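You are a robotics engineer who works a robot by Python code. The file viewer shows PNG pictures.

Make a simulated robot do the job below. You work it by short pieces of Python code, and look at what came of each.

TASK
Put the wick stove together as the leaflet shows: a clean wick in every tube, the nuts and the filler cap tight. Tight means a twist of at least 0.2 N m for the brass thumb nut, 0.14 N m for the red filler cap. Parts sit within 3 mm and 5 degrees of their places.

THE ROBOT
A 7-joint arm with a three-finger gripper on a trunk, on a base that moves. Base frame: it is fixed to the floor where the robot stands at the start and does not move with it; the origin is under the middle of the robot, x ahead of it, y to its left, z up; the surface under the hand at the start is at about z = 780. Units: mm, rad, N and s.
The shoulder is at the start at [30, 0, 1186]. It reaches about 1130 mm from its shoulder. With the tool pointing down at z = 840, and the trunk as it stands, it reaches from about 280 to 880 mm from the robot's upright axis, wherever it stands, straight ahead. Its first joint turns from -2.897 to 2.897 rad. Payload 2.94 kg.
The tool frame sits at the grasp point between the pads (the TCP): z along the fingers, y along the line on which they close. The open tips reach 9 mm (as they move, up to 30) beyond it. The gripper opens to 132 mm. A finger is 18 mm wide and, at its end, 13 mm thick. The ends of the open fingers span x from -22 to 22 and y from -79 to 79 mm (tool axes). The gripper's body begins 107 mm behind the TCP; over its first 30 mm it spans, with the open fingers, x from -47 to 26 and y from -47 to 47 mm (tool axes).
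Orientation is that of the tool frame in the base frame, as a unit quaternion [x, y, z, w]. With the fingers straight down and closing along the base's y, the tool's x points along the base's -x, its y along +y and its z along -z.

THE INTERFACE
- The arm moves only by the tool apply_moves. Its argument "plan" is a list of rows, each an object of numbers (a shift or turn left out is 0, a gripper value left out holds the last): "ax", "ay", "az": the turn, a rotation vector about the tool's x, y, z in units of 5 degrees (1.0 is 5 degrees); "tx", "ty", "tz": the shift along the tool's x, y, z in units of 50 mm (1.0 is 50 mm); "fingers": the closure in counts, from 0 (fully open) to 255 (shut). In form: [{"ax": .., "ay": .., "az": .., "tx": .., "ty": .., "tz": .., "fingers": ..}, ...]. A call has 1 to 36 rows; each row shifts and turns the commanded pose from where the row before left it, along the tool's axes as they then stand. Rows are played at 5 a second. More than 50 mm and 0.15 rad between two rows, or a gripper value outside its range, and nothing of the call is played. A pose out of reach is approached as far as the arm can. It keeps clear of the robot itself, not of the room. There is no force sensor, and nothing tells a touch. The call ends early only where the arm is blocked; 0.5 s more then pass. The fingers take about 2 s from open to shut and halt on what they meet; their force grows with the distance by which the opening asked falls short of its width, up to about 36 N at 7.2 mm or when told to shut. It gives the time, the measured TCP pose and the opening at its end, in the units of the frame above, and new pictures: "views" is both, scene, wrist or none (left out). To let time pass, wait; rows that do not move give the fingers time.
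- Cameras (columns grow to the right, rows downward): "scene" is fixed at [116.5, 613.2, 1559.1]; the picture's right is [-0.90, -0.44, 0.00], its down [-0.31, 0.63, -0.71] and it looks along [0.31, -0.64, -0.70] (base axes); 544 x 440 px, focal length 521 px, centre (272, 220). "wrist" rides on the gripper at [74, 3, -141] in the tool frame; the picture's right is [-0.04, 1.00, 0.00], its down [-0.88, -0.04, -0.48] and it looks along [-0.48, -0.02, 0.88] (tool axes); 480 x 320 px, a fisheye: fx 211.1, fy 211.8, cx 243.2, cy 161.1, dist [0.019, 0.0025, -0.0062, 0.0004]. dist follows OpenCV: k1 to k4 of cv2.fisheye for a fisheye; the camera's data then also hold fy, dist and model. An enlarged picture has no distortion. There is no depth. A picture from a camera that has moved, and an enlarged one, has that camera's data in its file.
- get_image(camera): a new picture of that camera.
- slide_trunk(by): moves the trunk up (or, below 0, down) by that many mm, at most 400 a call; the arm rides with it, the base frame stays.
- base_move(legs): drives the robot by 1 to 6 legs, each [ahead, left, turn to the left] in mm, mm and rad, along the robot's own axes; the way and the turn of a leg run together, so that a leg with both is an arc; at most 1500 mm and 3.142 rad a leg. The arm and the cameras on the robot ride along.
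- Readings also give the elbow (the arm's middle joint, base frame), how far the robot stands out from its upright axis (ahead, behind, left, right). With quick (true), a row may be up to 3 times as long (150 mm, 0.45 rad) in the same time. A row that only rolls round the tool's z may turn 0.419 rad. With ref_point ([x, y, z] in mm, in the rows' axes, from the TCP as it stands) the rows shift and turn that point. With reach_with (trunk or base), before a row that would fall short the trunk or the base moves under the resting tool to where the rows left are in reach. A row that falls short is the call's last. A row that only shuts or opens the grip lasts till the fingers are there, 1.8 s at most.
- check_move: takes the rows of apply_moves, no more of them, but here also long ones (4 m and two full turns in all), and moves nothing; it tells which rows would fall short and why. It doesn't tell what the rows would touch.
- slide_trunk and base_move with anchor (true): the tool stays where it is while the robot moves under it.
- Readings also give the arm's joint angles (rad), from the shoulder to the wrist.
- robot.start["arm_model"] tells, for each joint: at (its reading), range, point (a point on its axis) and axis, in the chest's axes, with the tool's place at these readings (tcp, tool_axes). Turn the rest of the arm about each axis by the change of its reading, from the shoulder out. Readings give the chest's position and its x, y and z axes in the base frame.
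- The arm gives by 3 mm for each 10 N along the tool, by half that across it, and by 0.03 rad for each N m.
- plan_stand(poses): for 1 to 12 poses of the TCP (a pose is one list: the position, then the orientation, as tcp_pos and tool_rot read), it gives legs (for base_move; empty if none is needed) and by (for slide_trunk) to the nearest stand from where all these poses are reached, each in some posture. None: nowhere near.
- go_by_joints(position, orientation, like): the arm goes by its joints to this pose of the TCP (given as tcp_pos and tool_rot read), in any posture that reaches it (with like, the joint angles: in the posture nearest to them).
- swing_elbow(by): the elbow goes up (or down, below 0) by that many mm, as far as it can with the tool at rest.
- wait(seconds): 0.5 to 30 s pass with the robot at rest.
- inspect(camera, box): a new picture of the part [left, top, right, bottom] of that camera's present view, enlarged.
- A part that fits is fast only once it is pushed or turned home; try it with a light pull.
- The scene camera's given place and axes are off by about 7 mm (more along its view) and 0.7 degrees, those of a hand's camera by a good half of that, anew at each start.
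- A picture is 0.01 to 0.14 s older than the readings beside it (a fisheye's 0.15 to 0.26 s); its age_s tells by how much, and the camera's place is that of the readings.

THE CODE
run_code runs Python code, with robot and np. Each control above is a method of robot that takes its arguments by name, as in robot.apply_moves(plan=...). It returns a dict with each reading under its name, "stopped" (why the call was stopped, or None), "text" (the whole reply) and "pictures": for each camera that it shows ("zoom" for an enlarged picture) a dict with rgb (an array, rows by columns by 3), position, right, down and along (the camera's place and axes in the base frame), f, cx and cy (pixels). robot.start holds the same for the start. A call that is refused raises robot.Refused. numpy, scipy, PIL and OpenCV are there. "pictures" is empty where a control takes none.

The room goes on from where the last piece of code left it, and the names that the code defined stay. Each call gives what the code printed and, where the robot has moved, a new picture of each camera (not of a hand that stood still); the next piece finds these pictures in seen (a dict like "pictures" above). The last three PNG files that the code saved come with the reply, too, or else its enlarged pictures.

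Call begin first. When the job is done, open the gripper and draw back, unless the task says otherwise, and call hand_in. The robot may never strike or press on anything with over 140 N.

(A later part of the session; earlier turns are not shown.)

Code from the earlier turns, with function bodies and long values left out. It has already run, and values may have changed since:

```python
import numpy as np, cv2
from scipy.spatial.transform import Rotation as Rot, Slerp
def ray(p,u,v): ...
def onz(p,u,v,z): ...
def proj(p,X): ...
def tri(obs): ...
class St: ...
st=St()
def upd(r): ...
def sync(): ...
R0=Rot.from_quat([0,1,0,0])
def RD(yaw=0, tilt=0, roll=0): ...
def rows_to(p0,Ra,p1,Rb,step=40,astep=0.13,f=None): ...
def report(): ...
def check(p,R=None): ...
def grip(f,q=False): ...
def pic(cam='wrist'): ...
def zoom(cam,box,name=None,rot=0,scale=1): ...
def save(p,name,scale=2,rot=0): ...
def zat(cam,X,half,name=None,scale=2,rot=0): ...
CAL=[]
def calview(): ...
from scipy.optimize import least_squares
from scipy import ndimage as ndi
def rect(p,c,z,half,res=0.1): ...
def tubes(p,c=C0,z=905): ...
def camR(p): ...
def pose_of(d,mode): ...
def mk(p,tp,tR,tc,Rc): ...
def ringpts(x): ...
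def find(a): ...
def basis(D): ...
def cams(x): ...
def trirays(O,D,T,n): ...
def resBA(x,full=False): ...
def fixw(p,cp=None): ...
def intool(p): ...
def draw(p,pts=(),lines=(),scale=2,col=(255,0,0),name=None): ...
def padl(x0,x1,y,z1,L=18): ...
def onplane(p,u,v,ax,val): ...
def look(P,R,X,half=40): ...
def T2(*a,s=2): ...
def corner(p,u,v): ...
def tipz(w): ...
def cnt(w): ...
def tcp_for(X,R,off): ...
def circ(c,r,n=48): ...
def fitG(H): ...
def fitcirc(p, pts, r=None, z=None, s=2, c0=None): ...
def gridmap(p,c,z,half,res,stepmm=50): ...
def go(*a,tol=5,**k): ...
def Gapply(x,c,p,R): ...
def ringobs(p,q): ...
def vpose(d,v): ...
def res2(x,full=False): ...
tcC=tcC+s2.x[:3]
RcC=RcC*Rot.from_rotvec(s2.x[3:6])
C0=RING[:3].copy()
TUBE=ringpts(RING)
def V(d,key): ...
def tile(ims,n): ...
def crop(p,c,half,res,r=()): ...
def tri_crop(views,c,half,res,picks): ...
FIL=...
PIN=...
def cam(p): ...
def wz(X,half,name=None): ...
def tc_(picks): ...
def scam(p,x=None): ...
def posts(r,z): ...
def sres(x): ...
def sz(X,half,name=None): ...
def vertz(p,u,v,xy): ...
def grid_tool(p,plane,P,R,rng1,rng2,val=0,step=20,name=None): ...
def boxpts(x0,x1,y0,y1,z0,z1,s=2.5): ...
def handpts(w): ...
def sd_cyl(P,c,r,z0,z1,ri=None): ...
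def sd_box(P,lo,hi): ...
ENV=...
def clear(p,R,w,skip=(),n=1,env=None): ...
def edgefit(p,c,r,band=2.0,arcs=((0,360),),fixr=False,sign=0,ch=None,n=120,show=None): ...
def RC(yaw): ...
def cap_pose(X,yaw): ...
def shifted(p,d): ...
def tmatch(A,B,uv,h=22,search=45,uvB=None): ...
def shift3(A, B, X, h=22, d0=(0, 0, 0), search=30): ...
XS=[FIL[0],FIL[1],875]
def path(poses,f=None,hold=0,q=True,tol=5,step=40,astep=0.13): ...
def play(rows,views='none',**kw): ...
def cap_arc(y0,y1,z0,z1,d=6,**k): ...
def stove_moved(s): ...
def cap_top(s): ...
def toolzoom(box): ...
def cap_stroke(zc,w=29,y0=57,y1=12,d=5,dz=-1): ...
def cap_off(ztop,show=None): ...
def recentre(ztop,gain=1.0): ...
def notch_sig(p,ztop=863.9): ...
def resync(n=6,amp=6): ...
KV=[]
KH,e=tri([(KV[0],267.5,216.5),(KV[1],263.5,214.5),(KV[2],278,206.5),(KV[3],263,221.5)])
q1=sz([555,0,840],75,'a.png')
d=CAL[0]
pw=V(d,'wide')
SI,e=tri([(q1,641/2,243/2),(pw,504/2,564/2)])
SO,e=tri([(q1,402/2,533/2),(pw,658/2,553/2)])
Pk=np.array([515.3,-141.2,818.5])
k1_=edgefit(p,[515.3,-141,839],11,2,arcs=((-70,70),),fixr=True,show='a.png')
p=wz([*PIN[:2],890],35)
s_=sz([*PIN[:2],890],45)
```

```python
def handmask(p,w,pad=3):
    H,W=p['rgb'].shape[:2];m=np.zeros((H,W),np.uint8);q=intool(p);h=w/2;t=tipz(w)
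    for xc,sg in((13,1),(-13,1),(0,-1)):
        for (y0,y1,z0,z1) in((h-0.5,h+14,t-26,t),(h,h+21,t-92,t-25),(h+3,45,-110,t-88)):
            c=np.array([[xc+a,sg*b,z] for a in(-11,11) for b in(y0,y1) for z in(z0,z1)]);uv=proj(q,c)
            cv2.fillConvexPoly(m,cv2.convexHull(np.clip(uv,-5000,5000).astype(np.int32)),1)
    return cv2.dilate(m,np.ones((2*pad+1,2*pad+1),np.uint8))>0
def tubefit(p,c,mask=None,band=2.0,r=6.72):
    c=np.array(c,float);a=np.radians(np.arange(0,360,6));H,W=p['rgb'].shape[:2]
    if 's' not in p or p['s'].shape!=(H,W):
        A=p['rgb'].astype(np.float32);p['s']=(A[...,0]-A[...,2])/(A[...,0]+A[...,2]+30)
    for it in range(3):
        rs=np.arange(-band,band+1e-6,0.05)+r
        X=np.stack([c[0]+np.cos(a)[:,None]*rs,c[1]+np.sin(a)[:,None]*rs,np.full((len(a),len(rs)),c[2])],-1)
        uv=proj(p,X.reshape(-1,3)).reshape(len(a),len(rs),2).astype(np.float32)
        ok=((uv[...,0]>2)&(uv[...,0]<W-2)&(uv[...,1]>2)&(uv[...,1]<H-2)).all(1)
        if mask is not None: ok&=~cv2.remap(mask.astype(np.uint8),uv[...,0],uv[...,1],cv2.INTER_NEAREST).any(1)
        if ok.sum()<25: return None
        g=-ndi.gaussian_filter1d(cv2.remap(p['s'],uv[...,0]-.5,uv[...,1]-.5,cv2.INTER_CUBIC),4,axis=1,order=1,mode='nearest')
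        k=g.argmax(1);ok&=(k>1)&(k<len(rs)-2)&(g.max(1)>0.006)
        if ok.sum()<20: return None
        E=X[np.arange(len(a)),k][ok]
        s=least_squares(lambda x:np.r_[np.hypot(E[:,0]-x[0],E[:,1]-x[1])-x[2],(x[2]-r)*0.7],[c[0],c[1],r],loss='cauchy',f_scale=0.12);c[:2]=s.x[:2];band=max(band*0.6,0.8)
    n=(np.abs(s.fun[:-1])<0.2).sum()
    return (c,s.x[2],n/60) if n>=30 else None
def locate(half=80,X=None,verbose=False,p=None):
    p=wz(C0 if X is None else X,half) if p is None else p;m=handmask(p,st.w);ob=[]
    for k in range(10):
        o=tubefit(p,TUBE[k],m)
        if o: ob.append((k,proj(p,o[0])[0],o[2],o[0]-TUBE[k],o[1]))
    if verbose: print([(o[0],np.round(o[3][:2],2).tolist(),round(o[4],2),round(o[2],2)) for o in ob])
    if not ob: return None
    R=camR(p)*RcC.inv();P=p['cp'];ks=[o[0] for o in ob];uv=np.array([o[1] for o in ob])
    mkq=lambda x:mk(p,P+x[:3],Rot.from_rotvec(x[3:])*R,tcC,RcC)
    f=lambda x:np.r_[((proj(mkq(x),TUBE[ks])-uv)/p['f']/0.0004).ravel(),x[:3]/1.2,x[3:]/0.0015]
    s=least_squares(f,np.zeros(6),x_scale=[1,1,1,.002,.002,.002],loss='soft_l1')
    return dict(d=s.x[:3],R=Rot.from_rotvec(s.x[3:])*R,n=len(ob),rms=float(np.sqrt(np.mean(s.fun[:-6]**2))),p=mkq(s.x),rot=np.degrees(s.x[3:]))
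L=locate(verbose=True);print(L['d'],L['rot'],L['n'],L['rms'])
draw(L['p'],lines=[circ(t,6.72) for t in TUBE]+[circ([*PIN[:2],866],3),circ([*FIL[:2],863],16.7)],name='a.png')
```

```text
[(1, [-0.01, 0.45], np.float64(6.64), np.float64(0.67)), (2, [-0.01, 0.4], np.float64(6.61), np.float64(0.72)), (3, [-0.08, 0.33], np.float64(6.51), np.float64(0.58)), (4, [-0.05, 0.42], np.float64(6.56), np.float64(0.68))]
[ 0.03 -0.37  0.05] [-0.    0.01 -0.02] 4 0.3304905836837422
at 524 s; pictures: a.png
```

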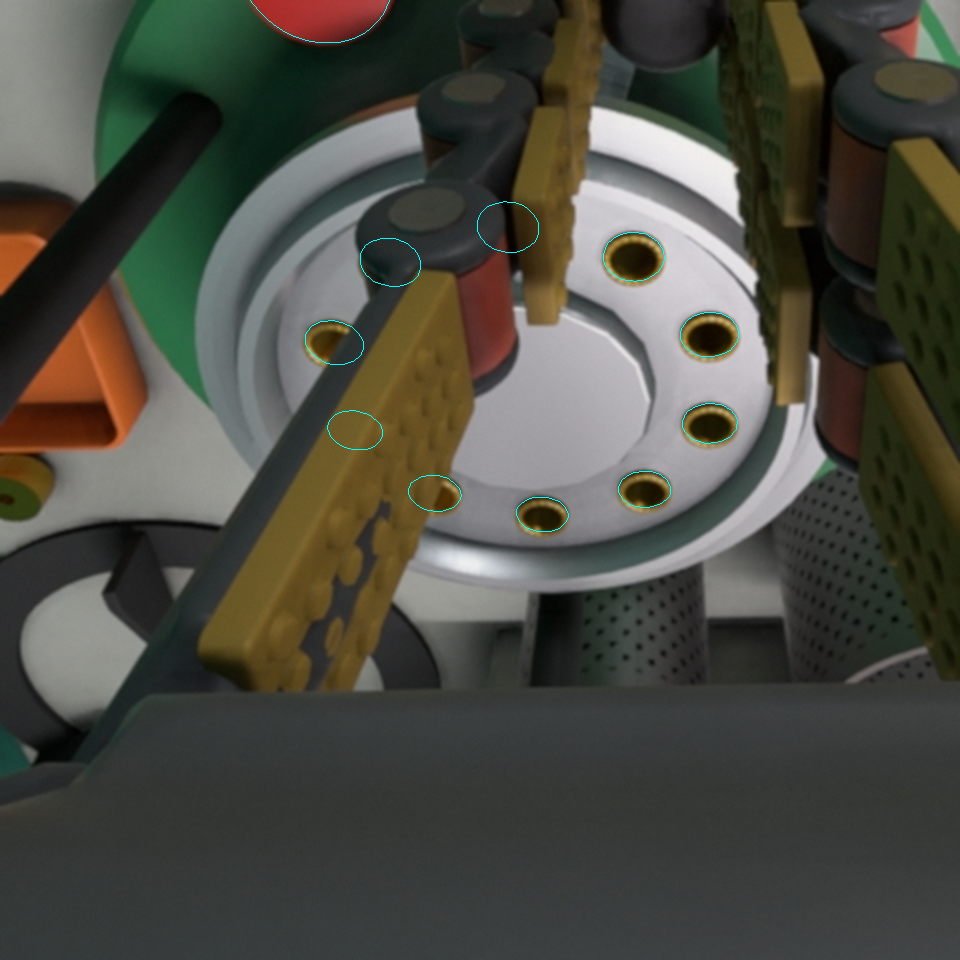

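```python
def servo(target,tol=0.3,n=4,half=80,X=None,verbose=True,ztol=1.0):
    # bring the true TCP to target (stove frame), by the tubes
    for i in range(n):
        L=locate(half,X)
        if L is None: print('no tubes');return None
        e=np.array(target)-(st.cp+L['d'])
        if verbose: print(' servo err',e,L['n'],round(L['rms'],2))
        if (np.hypot(*e[:2])<tol and abs(e[2])<ztol) or i==n-1: return L
        go(st.cp+e*0.9,hold=3,q=True)
go([PIN[0],PIN[1]-0.3,920],step=6,hold=3)
L=servo([PIN[0]-0.05,PIN[1]-0.1-0.5,920])
p0=st.cp.copy();z0=(st.cp+L['d'])[2]
XK=[*PIN[:2],885];sA=sz(XK,45);knA=st.cp+[-13,31,3]
for dz in np.arange(2,22,1.5):
    go(p0-[0,0,dz],hold=1,q=True)
    s_=sz(XK,45);d,sc=shift3(sA,s_,knA,d0=st.cp-p0);lag=d[1]+dz
    print(round(z0-dz,1),'true z',round(z0+d[1],2),'side',round(d[0],2),'lag',round(lag,2),sc,'read',(st.p-st.cp),st.w)
    if lag>2.0: break
save(s_,'a.png');p=wz([*PIN[:2],875],35,'b.png')
```

```text
t=525.4 p=[256.5 -25.2 919.6] err=[ 0.25 -0.53 -0.4 ] rerr=[0.23 0.   0.11] w=21.2 q=[ 0.08 -0.25  0.95  2.    0.01  0.45 -0.09] stop=None
 servo err [-1.01 -0.18 -0.2 ] 4 0.42
 servo err [ 0.48 -0.56  0.08] 4 0.45
 servo err [-0.01  0.52  0.24] 4 0.47
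 servo err [-0.43 -0.87 -0.34] 4 0.4
918.3 true z 918.38 side -0.11 lag 0.04 0.98 read [1.04 0.17 0.4 ] 21.2
916.8 true z 917.1 side -0.13 lag 0.26 0.99 read [1.94 1.07 0.1 ] 21.2
915.3 true z 915.86 side -0.14 lag 0.52 0.98 read [-0.06 -0.23  1.  ] 21.2
913.8 true z 914.69 side -0.13 lag 0.84 0.99 read [-0.36  1.47  1.  ] 21.2
912.3 true z 913.34 side -0.13 lag 1.0 0.99 read [-0.16 -0.23 -0.8 ] 21.2
910.8 true z 911.97 side 0.12 lag 1.12 0.96 read [ 1.04 -0.43 -0.5 ] 21.2
909.3 true z 910.7 side 0.18 lag 1.35 0.98 read [ 0.44 -1.03  0.9 ] 21.2
907.8 true z 909.37 side 0.02 lag 1.53 0.99 read [ 0.84 -0.73  0.5 ] 21.2
906.3 true z 907.21 side 0.19 lag 0.87 0.97 read [ 0.14 -0.23 -0.3 ] 21.2
904.8 true z 907.2 side -0.09 lag 2.35 0.97 read [ 0.44 -0.43  0.9 ] 21.2
at 533 s; pictures: scene, wrist, a.png, b.png
```

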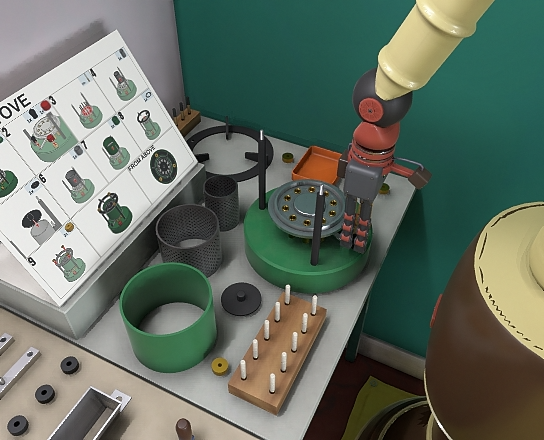

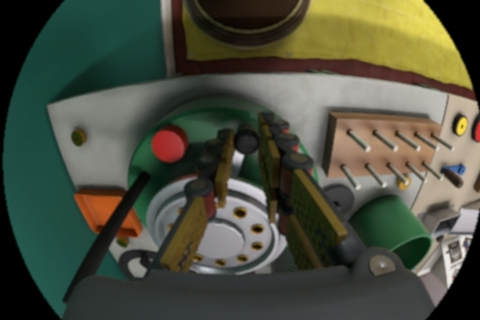

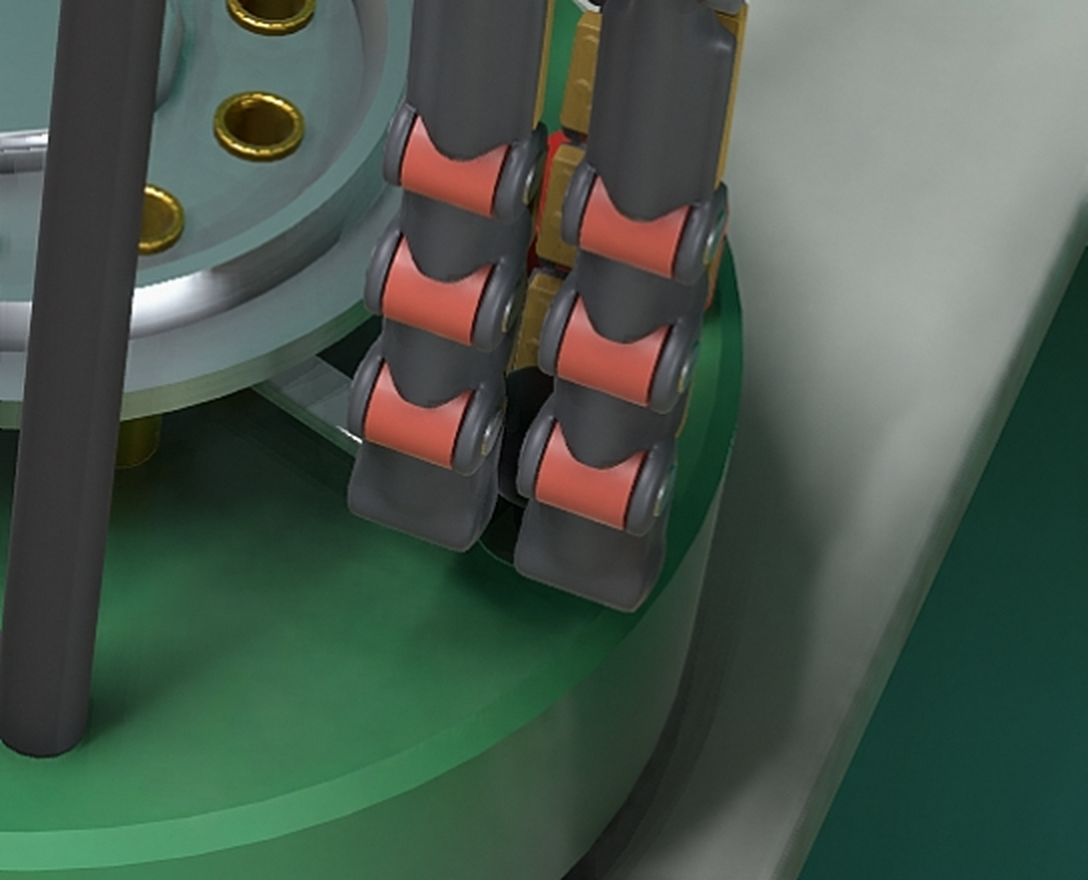

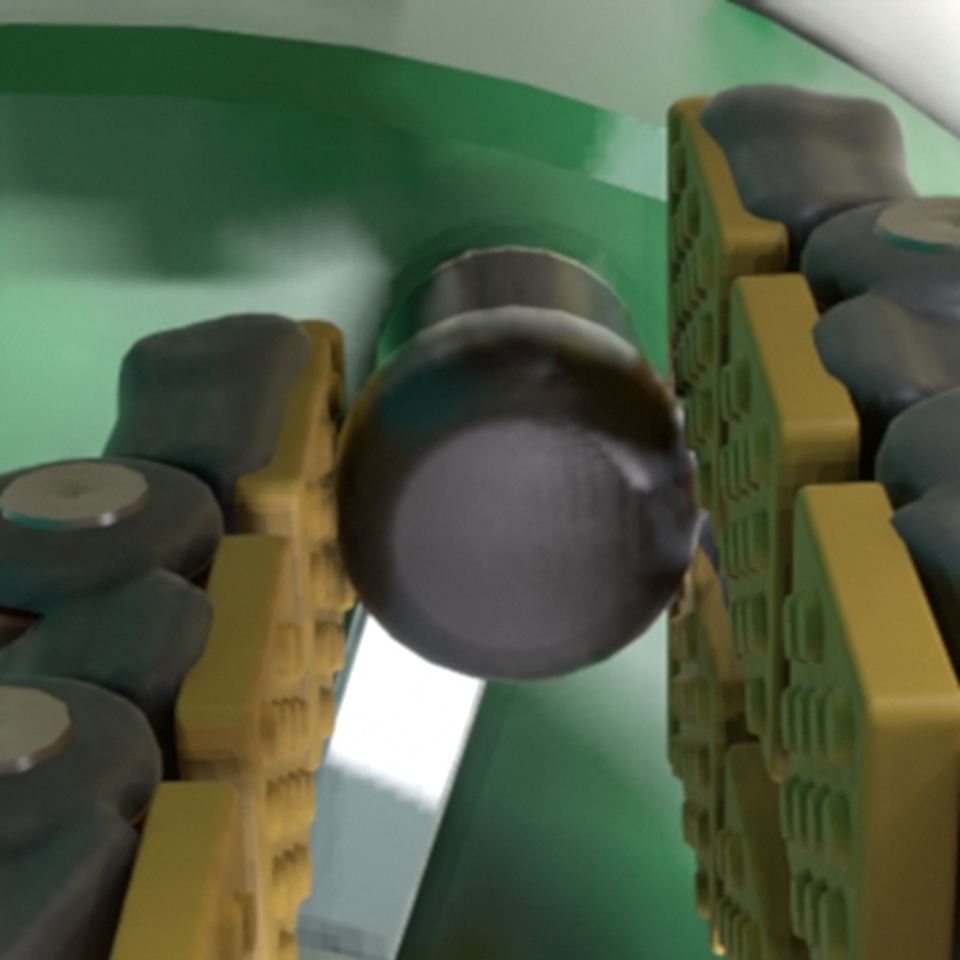

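```python
def knobtop(L):
    p=wz([*PIN[:2],875],35);q=mk(p,p['cp']+L['d'],L['R'],tcC,RcC)
    c,r,g=edgefit(q,[*PIN[:2],885],11,2,arcs=((-70,70),),fixr=True)
    return vertz(q,*proj(q,c)[0],PIN)
L=locate();print(st.cp+L['d'],knobtop(L))
for i in range(3):
    go(st.cp-[0,0,1.3],hold=2,q=True)
    s_=sz(XK,45);d,sc=shift3(sA,s_,knA,d0=[0,0,-13]);L=locate()
    print(st.cp[2].round(1),'scene z',round(z0+d[1],2),'wrist',st.cp+L['d'],knobtop(L),'read',st.p-st.cp)
```

```text
[256.76 -24.92 905.88] [256.25 -24.42 889.93]
903.3 scene z 907.21 wrist [256.47 -24.79 903.94] [256.25 -24.29 886.89] read [ 0.54 -0.53  2.2 ]
902.0 scene z 907.22 wrist [257.12 -24.88 903.17] [256.25 -24.38 887.46] read [ 0.54 -0.53  3.5 ]
Traceback (most recent call last):
  File "code66", line 9, in <module>
    print(st.cp[2].round(1),'scene z',round(z0+d[1],2),'wrist',st.cp+L['d'],knobtop(L),'read',st.p-st.cp)
                                                                     ~^^^^^
TypeError: 'NoneType' object is not subscriptable
at 535 s; pictures: scene, wrist, 1412_zoom.png, 1414_zoom.png, 1416_zoom.png
```

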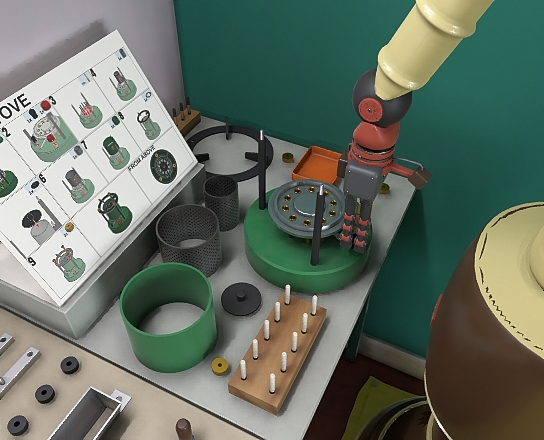

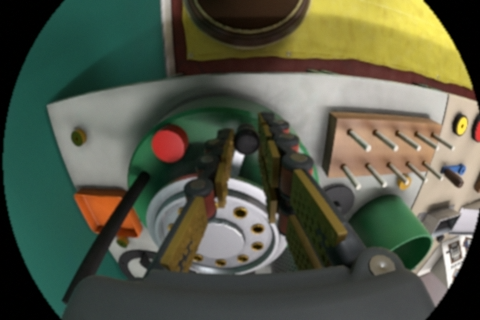

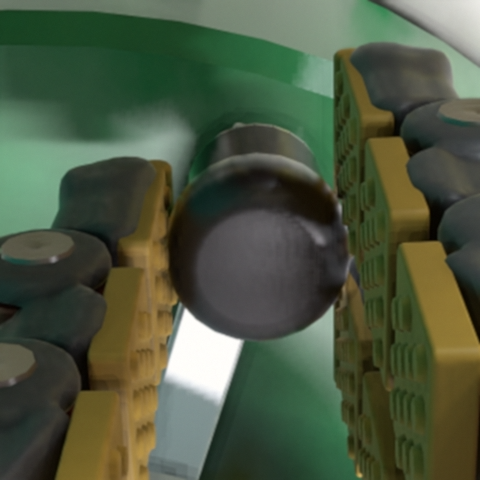

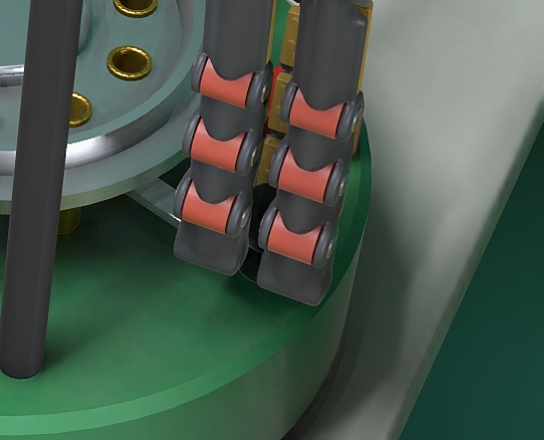

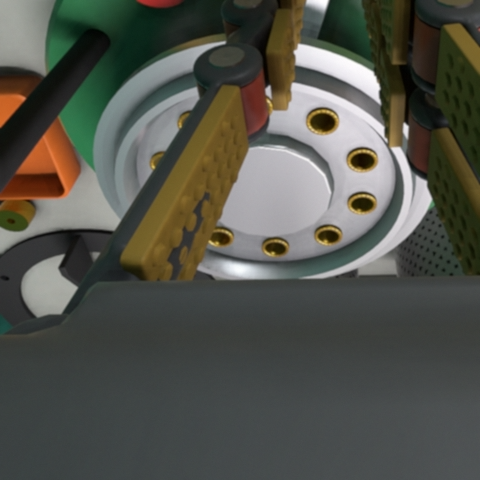

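```python
report()
for z in (903,905,906,907,908):
    go([st.cp[0],st.cp[1],z],hold=2,q=True)
    s_=sz(XK,45);d,sc=shift3(sA,s_,knA,d0=[0,0,-13])
    print(z,'scene z',round(z0+d[1],2),'read',st.p)
```

```text
t=535.4 p=[256.3 -25.4 905.5] err=[ 0.54 -0.53  4.8 ] rerr=[0.23 0.   0.11] w=21.2 q=[ 0.08 -0.22  0.97  1.98  0.01  0.41 -0.09] stop=None
903 scene z 907.21 read [256.3 -25.4 905.5]
905 scene z 907.03 read [256.2 -25.3 905.5]
906 scene z 907.13 read [256.2 -25.3 905.5]
907 scene z 906.99 read [256.2 -25.3 905.5]
908 scene z 909.44 read [257.2 -24.2 908.2]
at 539 s; pictures: scene, wrist, 1423_zoom.png, 1425_zoom.png, 1427_zoom.png
```

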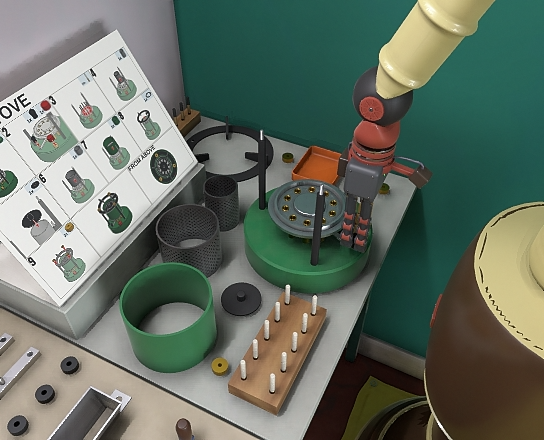

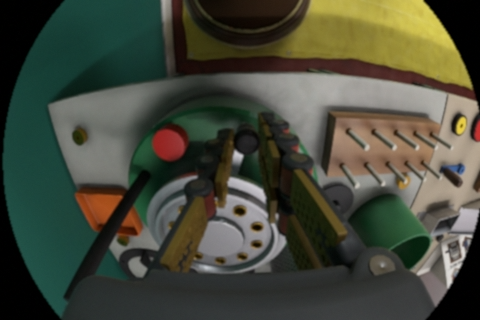

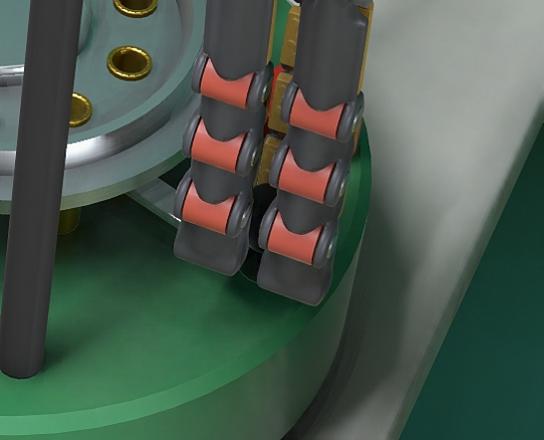

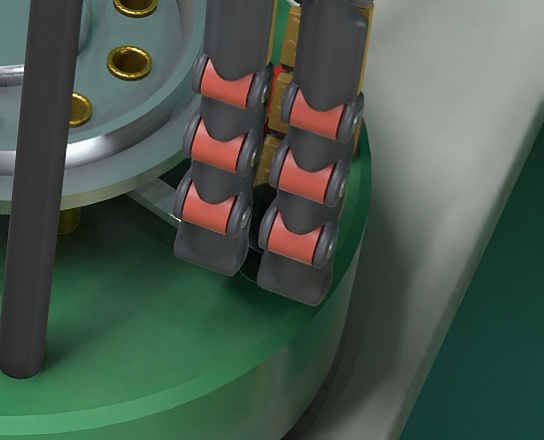

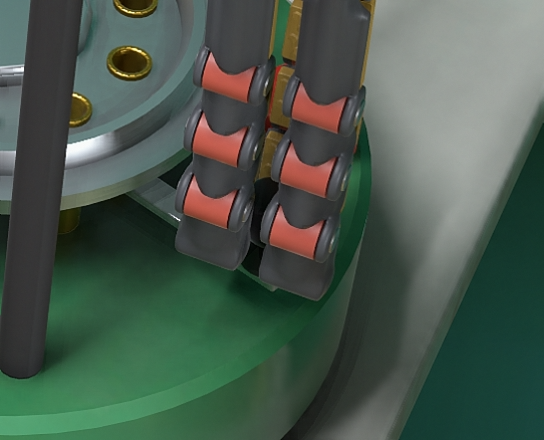

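```python
for z in (906.5,905,903.5,901.5,905.3):
    go([st.cp[0],st.cp[1],z],hold=2,q=True)
    s_=sz(XK,45);d,sc=shift3(sA,s_,knA,d0=[0,0,-13])
    print(z,'scene z',round(z0+d[1],2),'read',st.p)
grip(cnt(32))
go(st.cp+[0,0,40],step=10,q=True)
go([PIN[0],PIN[1],1080])
s_=sz(XK,45);draw(s_,lines=[circ([*PIN[:2],866],9),circ([*PIN[:2],885],11)],name='a.png');print(stove_moved(sz(XS,45)))
```

```text
906.5 scene z 908.02 read [255.4 -24.5 907. ]
905 scene z 906.8 read [255.3 -24.8 906.3]
903.5 scene z 906.72 read [255.3 -24.7 906.2]
901.5 scene z 906.73 read [255.4 -24.7 906.2]
905.3 scene z 906.8 read [255.4 -24.8 906.3]
t=543.2 p=[255.4 -24.9 905.9] err=[-0.36 -0.03  0.6 ] rerr=[0.11 0.11 0.11] w=31.7 q=[ 0.08 -0.22  0.97  1.98  0.01  0.41 -0.09] stop=None
t=546.4 p=[ 255.1  -23.7 1081.5] err=[-1.15  0.67  1.5 ] rerr=[0.11 0.11 0.11] w=31.7 q=[ 0.08 -0.44  0.68  2.05  0.    0.85 -0.08] stop=None
[[-2.46, -5.38, 0.64], [0.07, -0.03, 0.97], [0.06, -0.03, 0.99]]
at 546 s; pictures: scene, wrist, a.png
```

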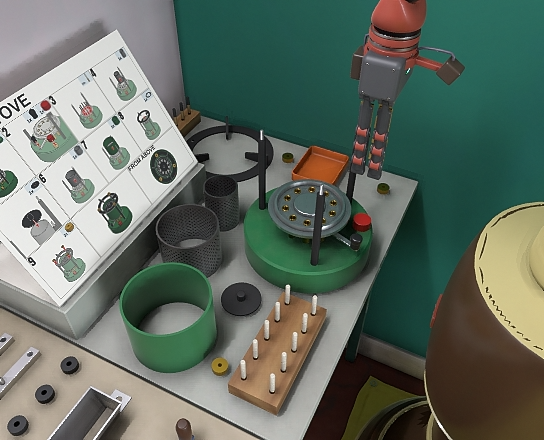

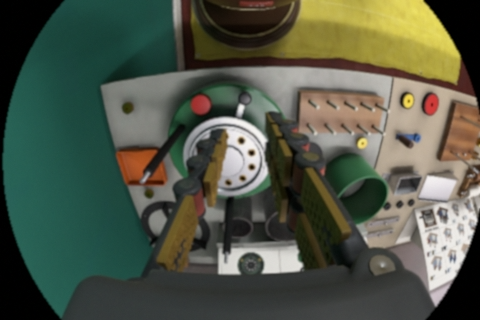

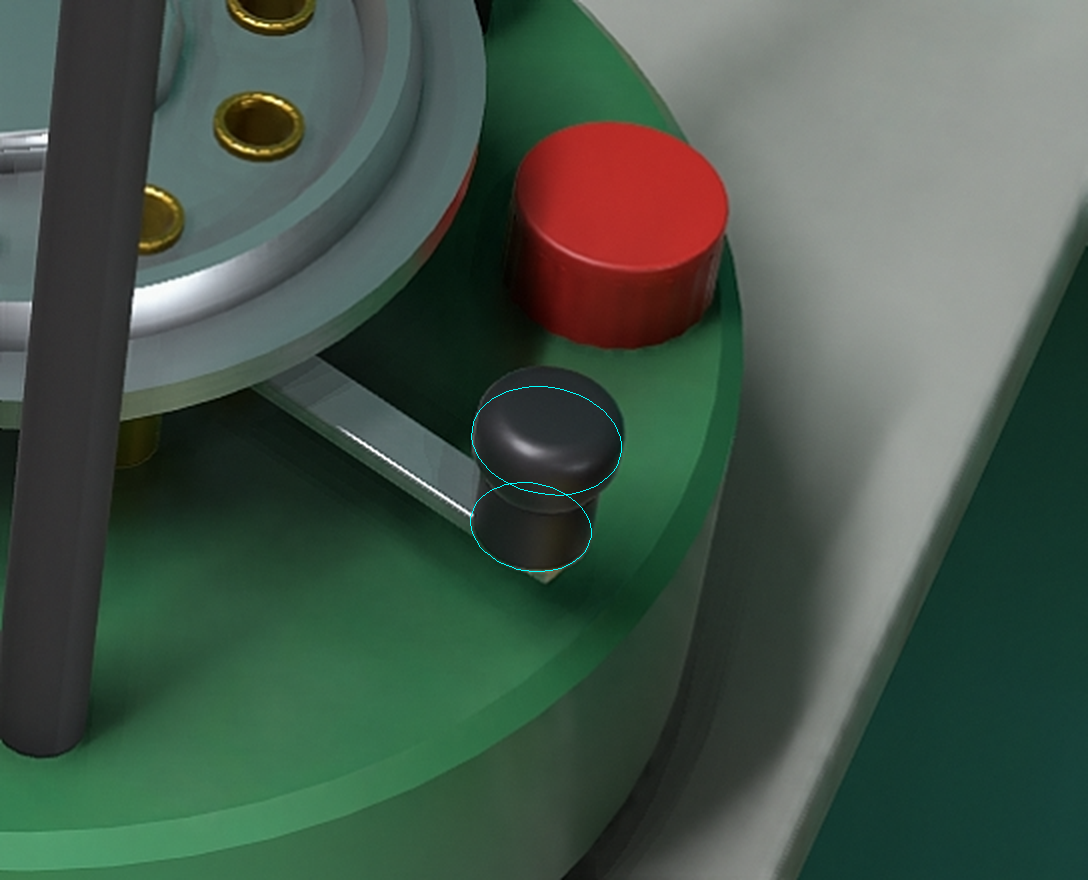

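```python
ENV['knob']=lambda P:sd_cyl(P,PIN,11,866,892)
WICK=np.array([[x,265.6-40*j,858.] for x in (328.0,278.0) for j in range(5)])
XO=6.5
def wick_tcp(X,yaw,z): 
    R=RD(yaw);p=np.array([X[0],X[1],z])-R.apply([XO,0,0]);return p,R
go([260,150,1080],RD(0),f=cnt(17),q=True)
resync()
i=5
go(*wick_tcp(WICK[i],0,940),q=True)
go(*wick_tcp(WICK[i],0,895),step=15,hold=3)
p=wz(WICK[i]-[0,0,15],35);draw(p,lines=[circ(WICK[i]-[0,0,2],3.8),circ([*WICK[i][:2],808],4.5)],name='a.png');PW0=p
s_=sz(WICK[i],45);draw(s_,lines=[circ(WICK[i]-[0,0,2],3.8),circ([*WICK[i][:2],808],4.5)],name='b.png')
```

```text
resync [0.16 0.64 0.43] [-0.06 -0.04  0.11]
t=556.2 p=[284.4 264.7 895.3] err=[-0.1 -0.9  0.3] rerr=[ 0.11 -0.11  0.11] w=16.6 q=[-0.63  0.07  0.85  1.73 -0.    0.48  0.63] stop=None
at 556 s; pictures: scene, wrist, a.png, b.png
```

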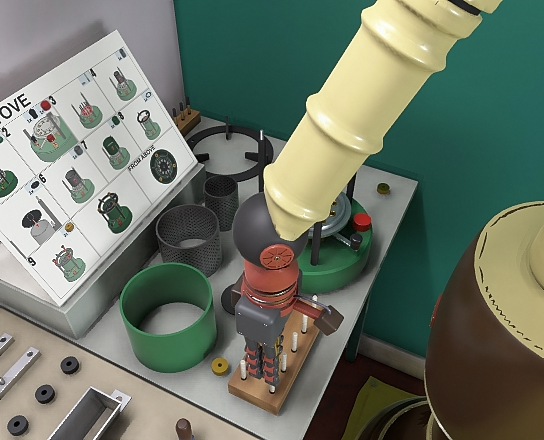

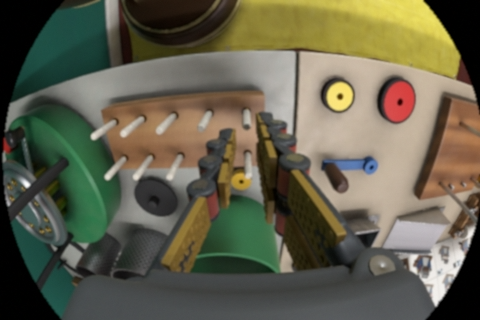

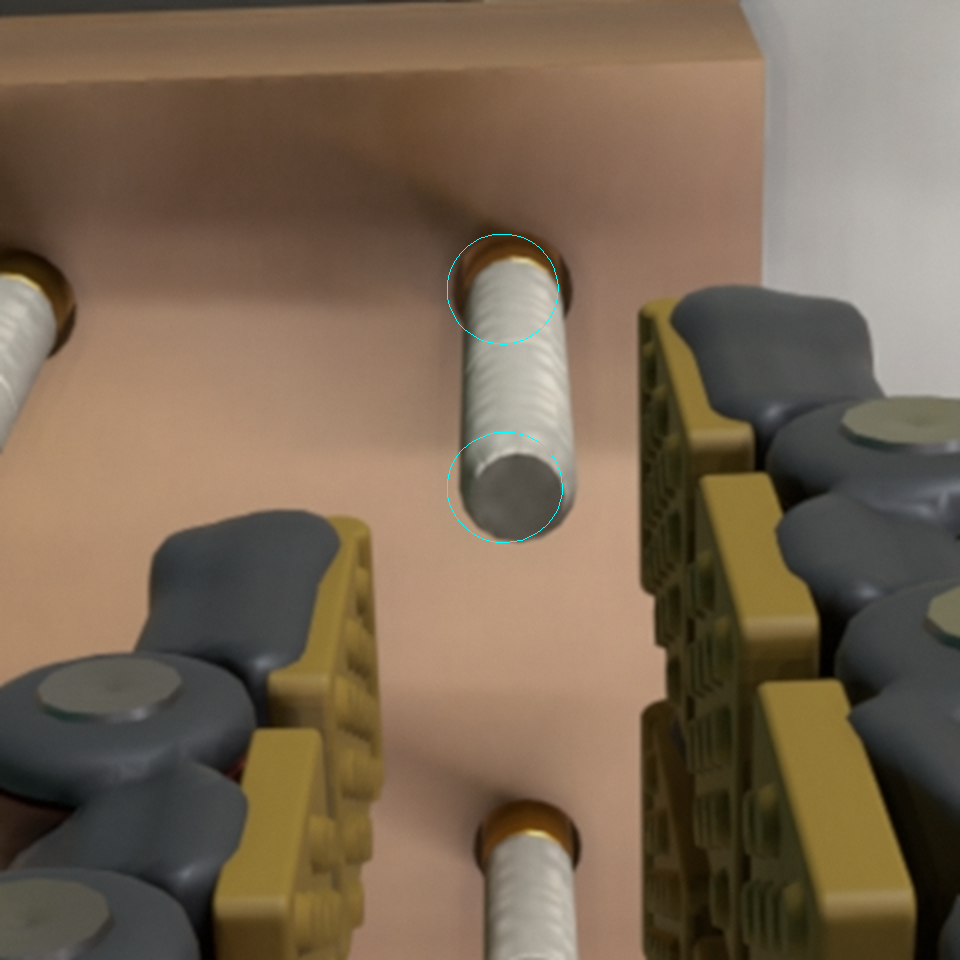

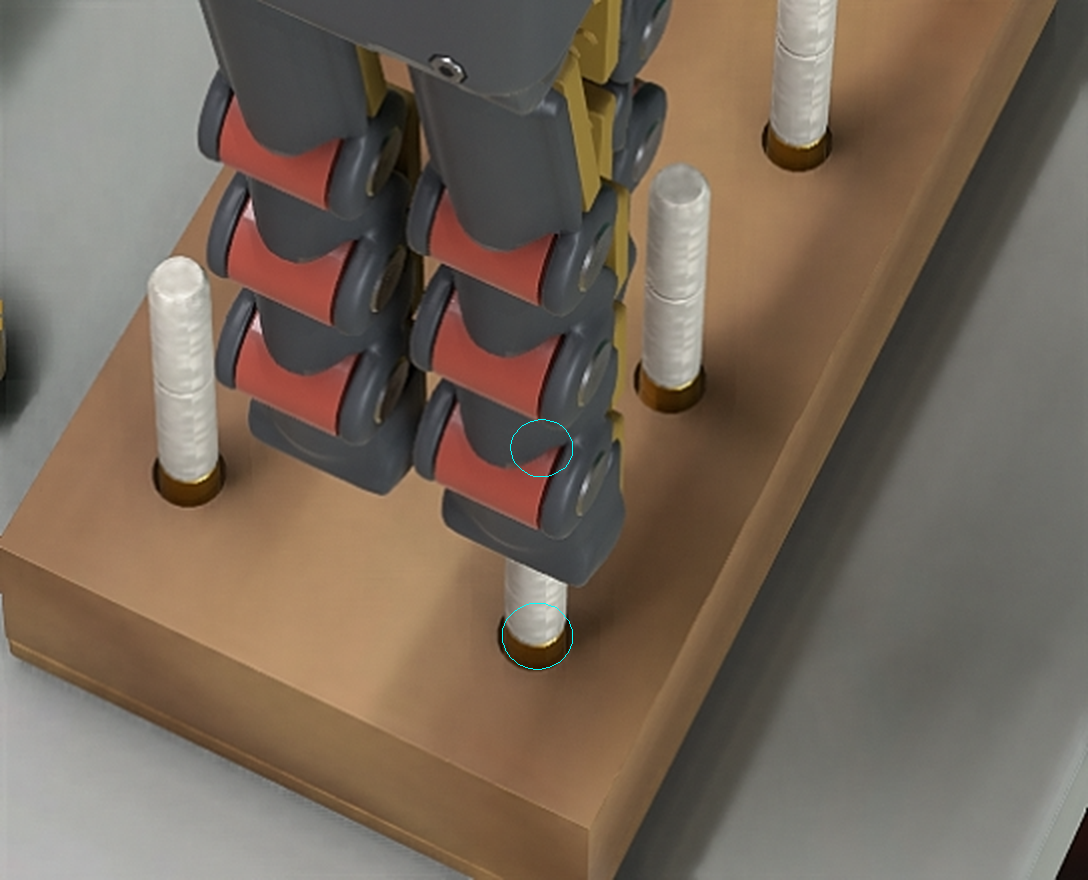

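```python
def see_wick(i,show=None):
    p=wz(WICK[i]-[0,0,10],30)
    c,r,g=edgefit(p,WICK[i]-[0,0,2],3.8,2.8,ch=(1,0,-1),sign=1,arcs=((-100,100),),fixr=True,n=72,show=show)
    return c,g
c,g=see_wick(i);print(c,g)
ZG=869
go(*wick_tcp(c,0,885),step=10,q=True)
go(*wick_tcp(c,0,ZG),step=8,hold=3)
c2,g=see_wick(i,'a.png');print(c2,g,st.cR.inv().apply(c2-st.cp))
```

```text
[278.03 266.51 856.  ] 1.0
t=558.1 p=[283.7 266.  869. ] err=[-0.83 -0.51  0.  ] rerr=[ 0.11 -0.11  0.11] w=16.6 q=[-0.63  0.12  0.88  1.71 -0.    0.44  0.63] stop=None
[278.37 266.65 856.  ] 1.0 [ 6.16  0.14 13.  ]
at 558 s; pictures: scene, wrist, a.png
```

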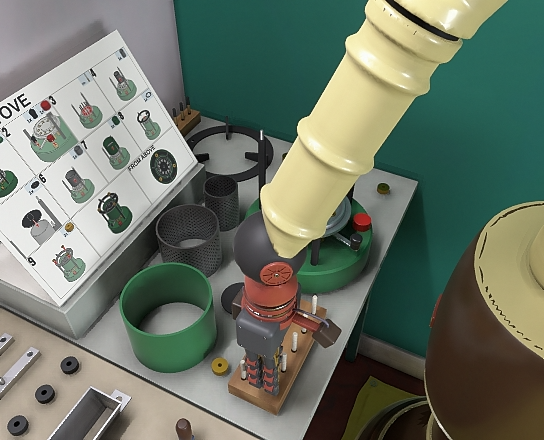

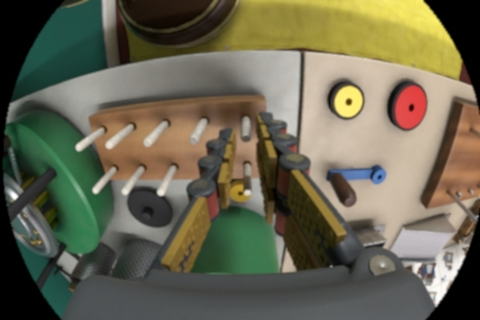

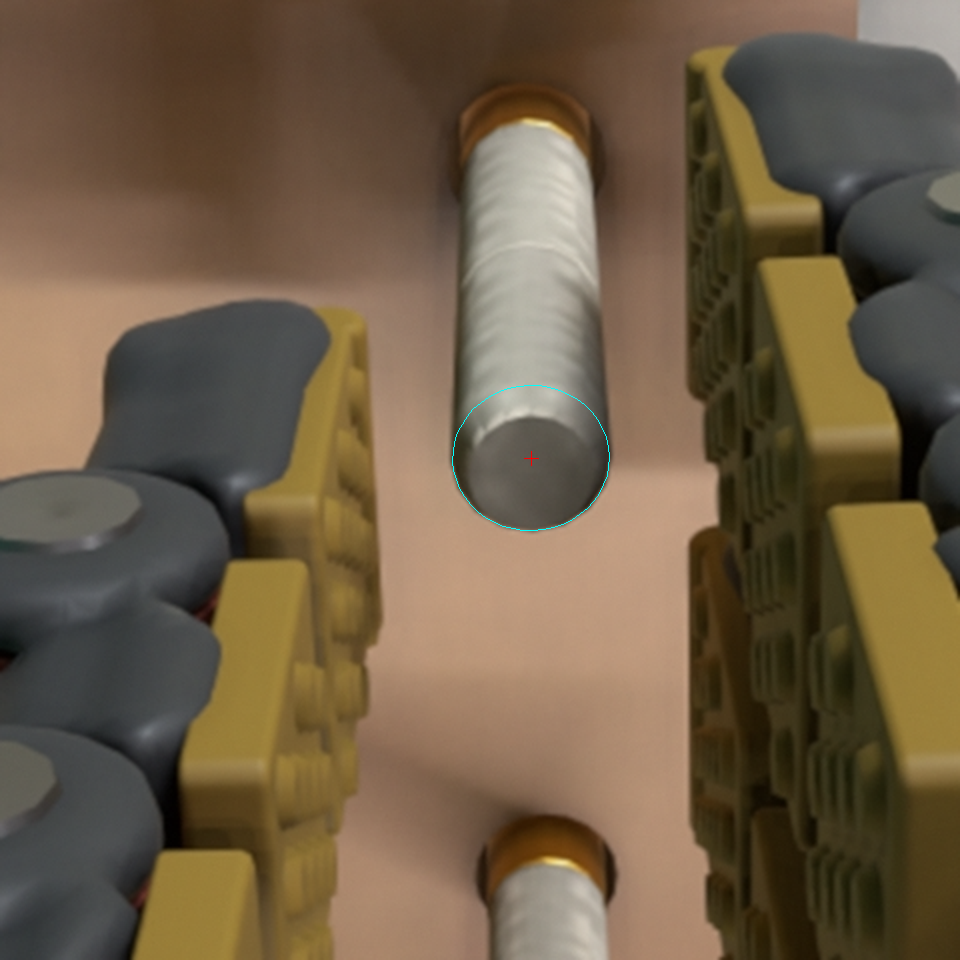

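```python
grip(cnt(10.5));grip(cnt(3.5));upd(robot.wait(seconds=0.5));report()
WB=[222,92,272,142]
pa=cam(toolzoom(WB));save(pa,'a.png')
go(st.cp+[0,0,35],step=7,q=True)
go(st.cp+[0,0,40],step=15,hold=3)
pb=cam(toolzoom(WB));save(pb,'b.png')
s_=sz(st.cp+[-6.5,0,-55],45);X=st.cp+st.cR.apply([6.2,0.1,0])
draw(s_,lines=[np.array([X-[0,0,11],X-[0,0,89]]),circ(X-[0,0,61],4),circ(X-[0,0,86],4)],name='c.png')
```

```text
t=559.3 p=[283.7 266.6 869. ] err=[-0.83  0.09  0.  ] rerr=[0.   0.   0.11] w=11.4 q=[-0.63  0.12  0.88  1.71 -0.    0.44  0.63] stop=None
t=560.3 p=[284.1 266.7 869.2] err=[-0.43  0.19  0.2 ] rerr=[ 0.   -0.23  0.23] w=8.3 q=[-0.63  0.11  0.88  1.71 -0.01  0.43  0.64] stop=None
t=560.8 p=[284.1 266.7 869.2] err=[-0.43  0.19  0.2 ] rerr=[ 0.   -0.23  0.23] w=8.3 q=[-0.63  0.11  0.88  1.71 -0.01  0.43  0.63] stop=None
t=563.6 p=[283.2 266.1 944.3] err=[-1.33 -0.41  0.3 ] rerr=[ 0.   -0.23  0.23] w=8.3 q=[-0.63 -0.01  0.8   1.77 -0.01  0.57  0.64] stop=None
at 564 s; pictures: scene, wrist, a.png, b.png, c.png
```

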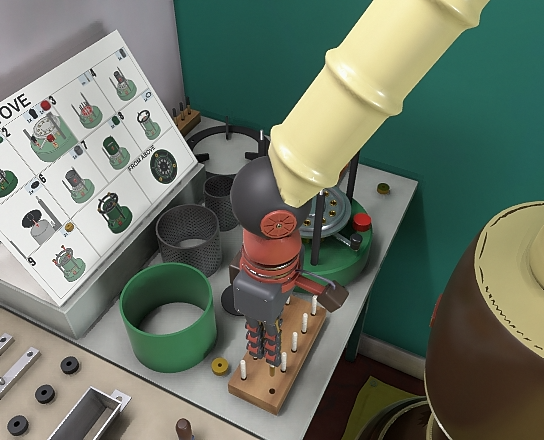

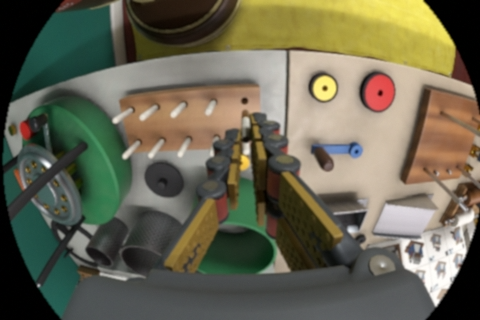

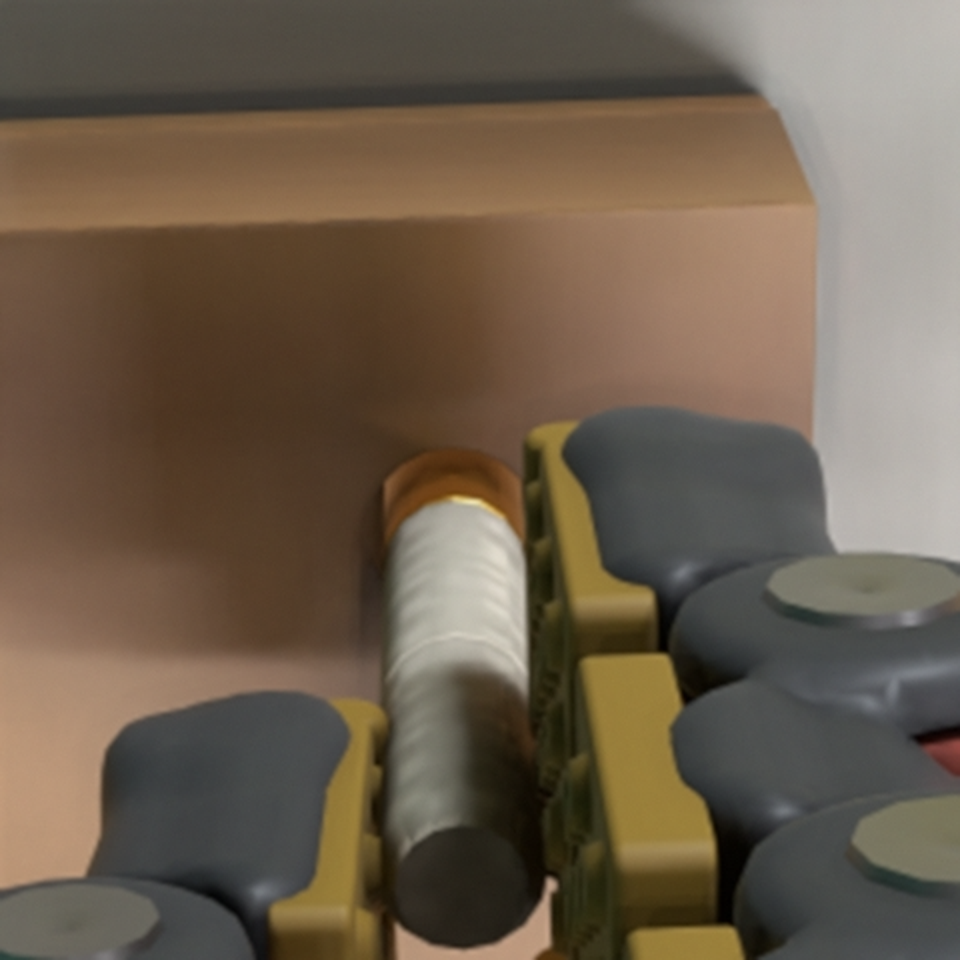

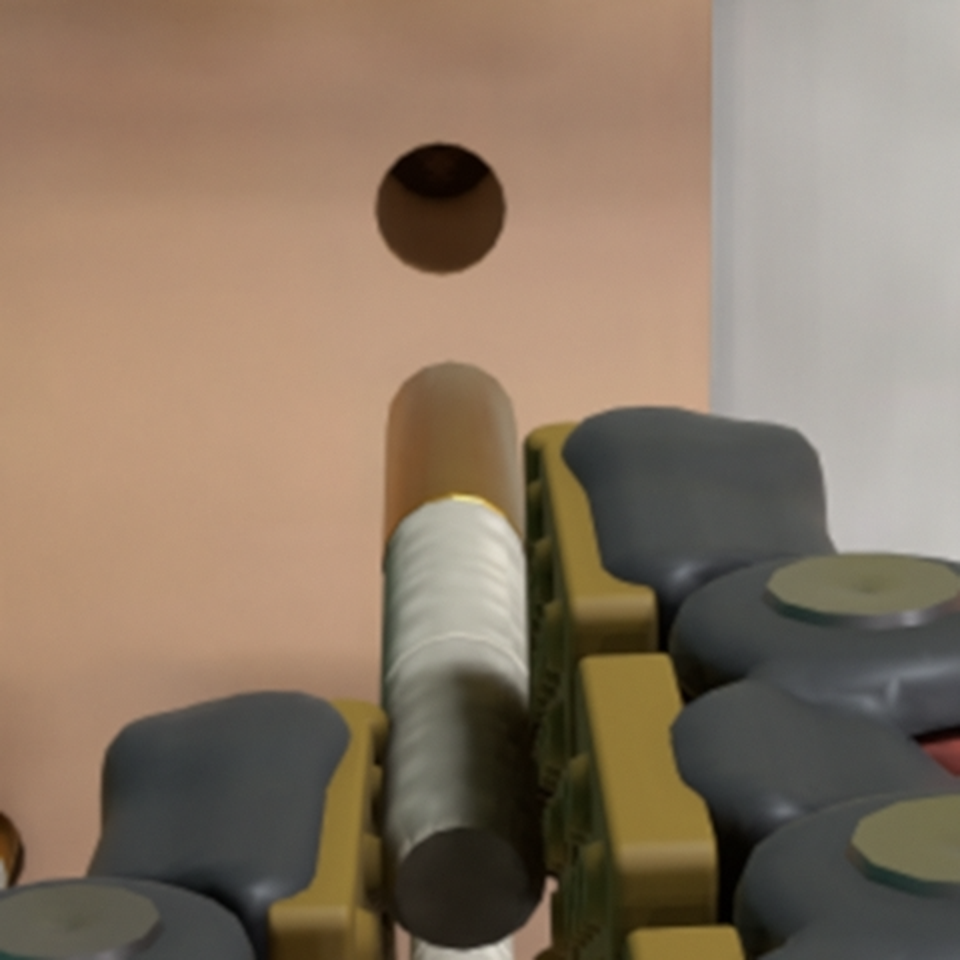

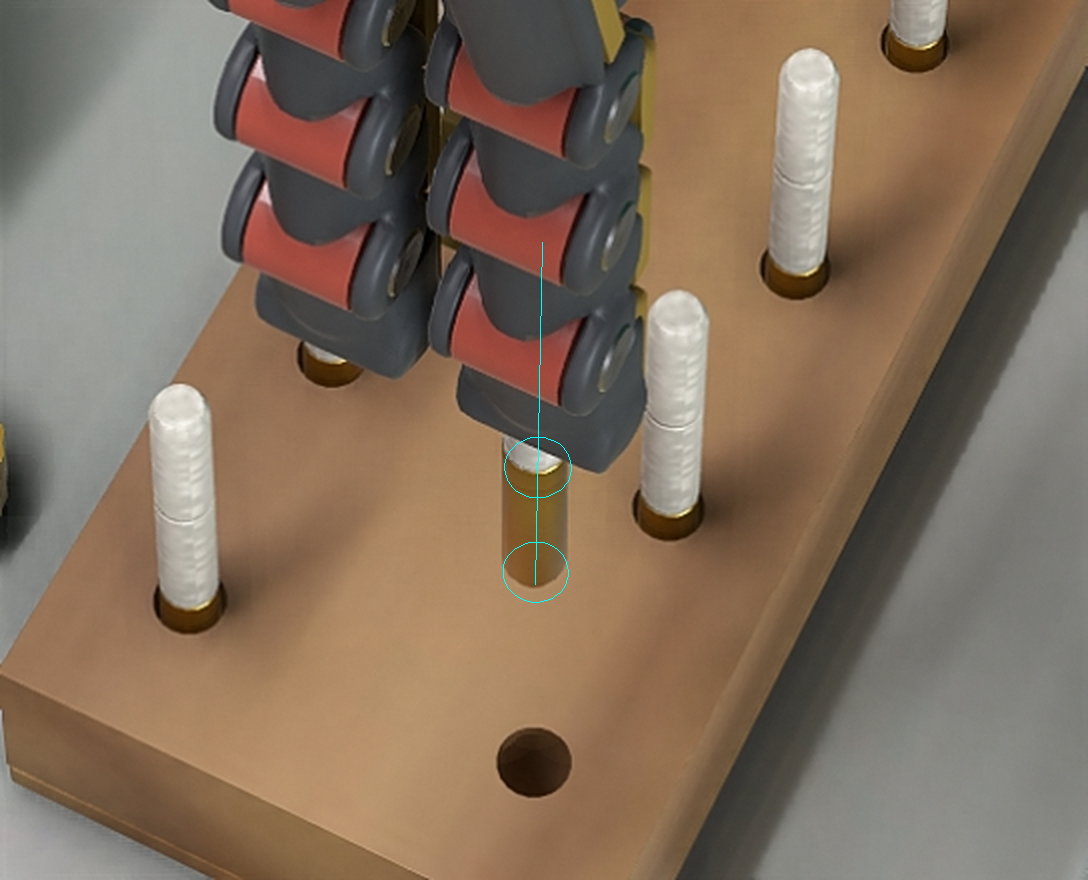

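```python
def tooldown(p):
    # camera in a frame where the TCP is the origin and the tool points straight down (yaw 0)
    return mk(p,np.zeros(3),R0,tcC,RcC)
def wick_in_hand(zf=56.5,show=None,top0=(-6.3,0.1),ztop=13):
    p=tooldown(toolzoom(WB))
    a,_,g1=edgefit(p,[top0[0],top0[1],-ztop],3.8,1.6,arcs=((-38,38),),fixr=True,n=180)
    b,_,g2=edgefit(p,[a[0],a[1],-zf],3.8,2.2,ch=(0,0,1),sign=-1,arcs=((115,245),),fixr=True,n=120)
    if show: draw(p,lines=[circ(a,3.8),circ(b,3.8),circ([*b[:2],-83],4.1)],name=show)
    return a,b,g1,g2
print(wick_in_hand(show='a.png'))
ORDER=[5,6,4,7,3,8,2,9,1,0];YAW={}
done=[]
for k in ORDER:
    env={f'w{j}':(lambda P,j=j:sd_cyl(P,TUBE[j],4,893,932)) for j in done}
    env.update({n:ENV[n] for n in('post0','post1','post2')})
    res_=[]
    for y in range(-30,31,5):
        c_=min(clear(*wick_tcp(TUBE[k],y,z),15,env=env) for z in (933,955,980));res_.append((min(c_[0],7)-abs(y)*0.03,y,c_))
    b=max(res_);YAW[k]=b[1];print(k,b,[r[2][0] for r in res_]);done.append(k)
```

```text
numpy/_core/fromnumeric.py:3860: RuntimeWarning: Mean of empty slice.
  return _methods._mean(a, axis=axis, dtype=dtype,
(array([  0.36,  -0.05, -13.  ]), array([ -1.5 ,   0.23, -56.5 ]), nan, 0.43)
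5 (7.0, 0, (37.3, 'body', 'post1')) [28.9, 31.1, 33.6, 34.0, 35.3, 36.6, 37.3, 36.6, 35.3, 34.0, 33.5, 31.0, 28.8]
6 (-0.8, 0, (-0.8, 'pair', 'w5')) [-0.4, -1.1, -2.3, -1.0, -0.8, -0.8, -0.8, -0.8, -0.8, -0.8, -0.8, -0.8, -0.8]
4 (6.55, 15, (7.0, 'thumb', 'w5')) [-0.8, -0.8, -0.8, -0.8, -0.8, -0.8, 0.4, 2.7, 4.9, 7.0, 9.1, 10.9, 11.2]
7 (6.1, -30, (8.1, 'pair', 'w6')) [8.1, 6.8, 5.8, 5.0, 4.0, 2.8, 1.5, -0.1, -0.8, -2.2, -1.3, -0.8, -0.8]
3 (7.0, 0, (12.7, 'pair', 'post1')) [3.1, 5.3, 7.4, 9.5, 11.3, 13.0, 12.7, 10.8, 9.4, 8.1, 8.3, 8.9, 9.5]
8 (7.0, 0, (9.8, 'pair', 'w7')) [16.2, 17.3, 16.0, 14.4, 12.9, 11.4, 9.8, 8.4, 7.1, 6.0, 5.2, 4.3, 3.1]
2 (7.0, 0, (9.8, 'pair', 'w3')) [16.2, 17.3, 16.0, 14.4, 12.9, 11.4, 9.8, 8.4, 7.1, 6.0, 5.2, 4.3, 3.1]
9 (7.0, 0, (14.5, 'thumb', 'w8')) [3.1, 5.3, 7.4, 9.5, 11.3, 13.0, 14.5, 15.9, 17.1, 16.3, 14.7, 13.2, 11.7]
1 (6.1, -30, (8.1, 'pair', 'w2')) [8.1, 6.8, 5.8, 5.0, 4.0, 2.8, 1.5, -0.1, -0.8, -2.2, -1.3, -0.8, -0.8]
0 (-0.8, 0, (-0.8, 'pair', 'w1')) [-0.8, -1.1, -2.3, -1.0, -0.8, -0.8, -0.8, -0.8, -0.8, -0.8, -0.8, -0.8, -0.8]
at 564 s; pictures: a.png
```

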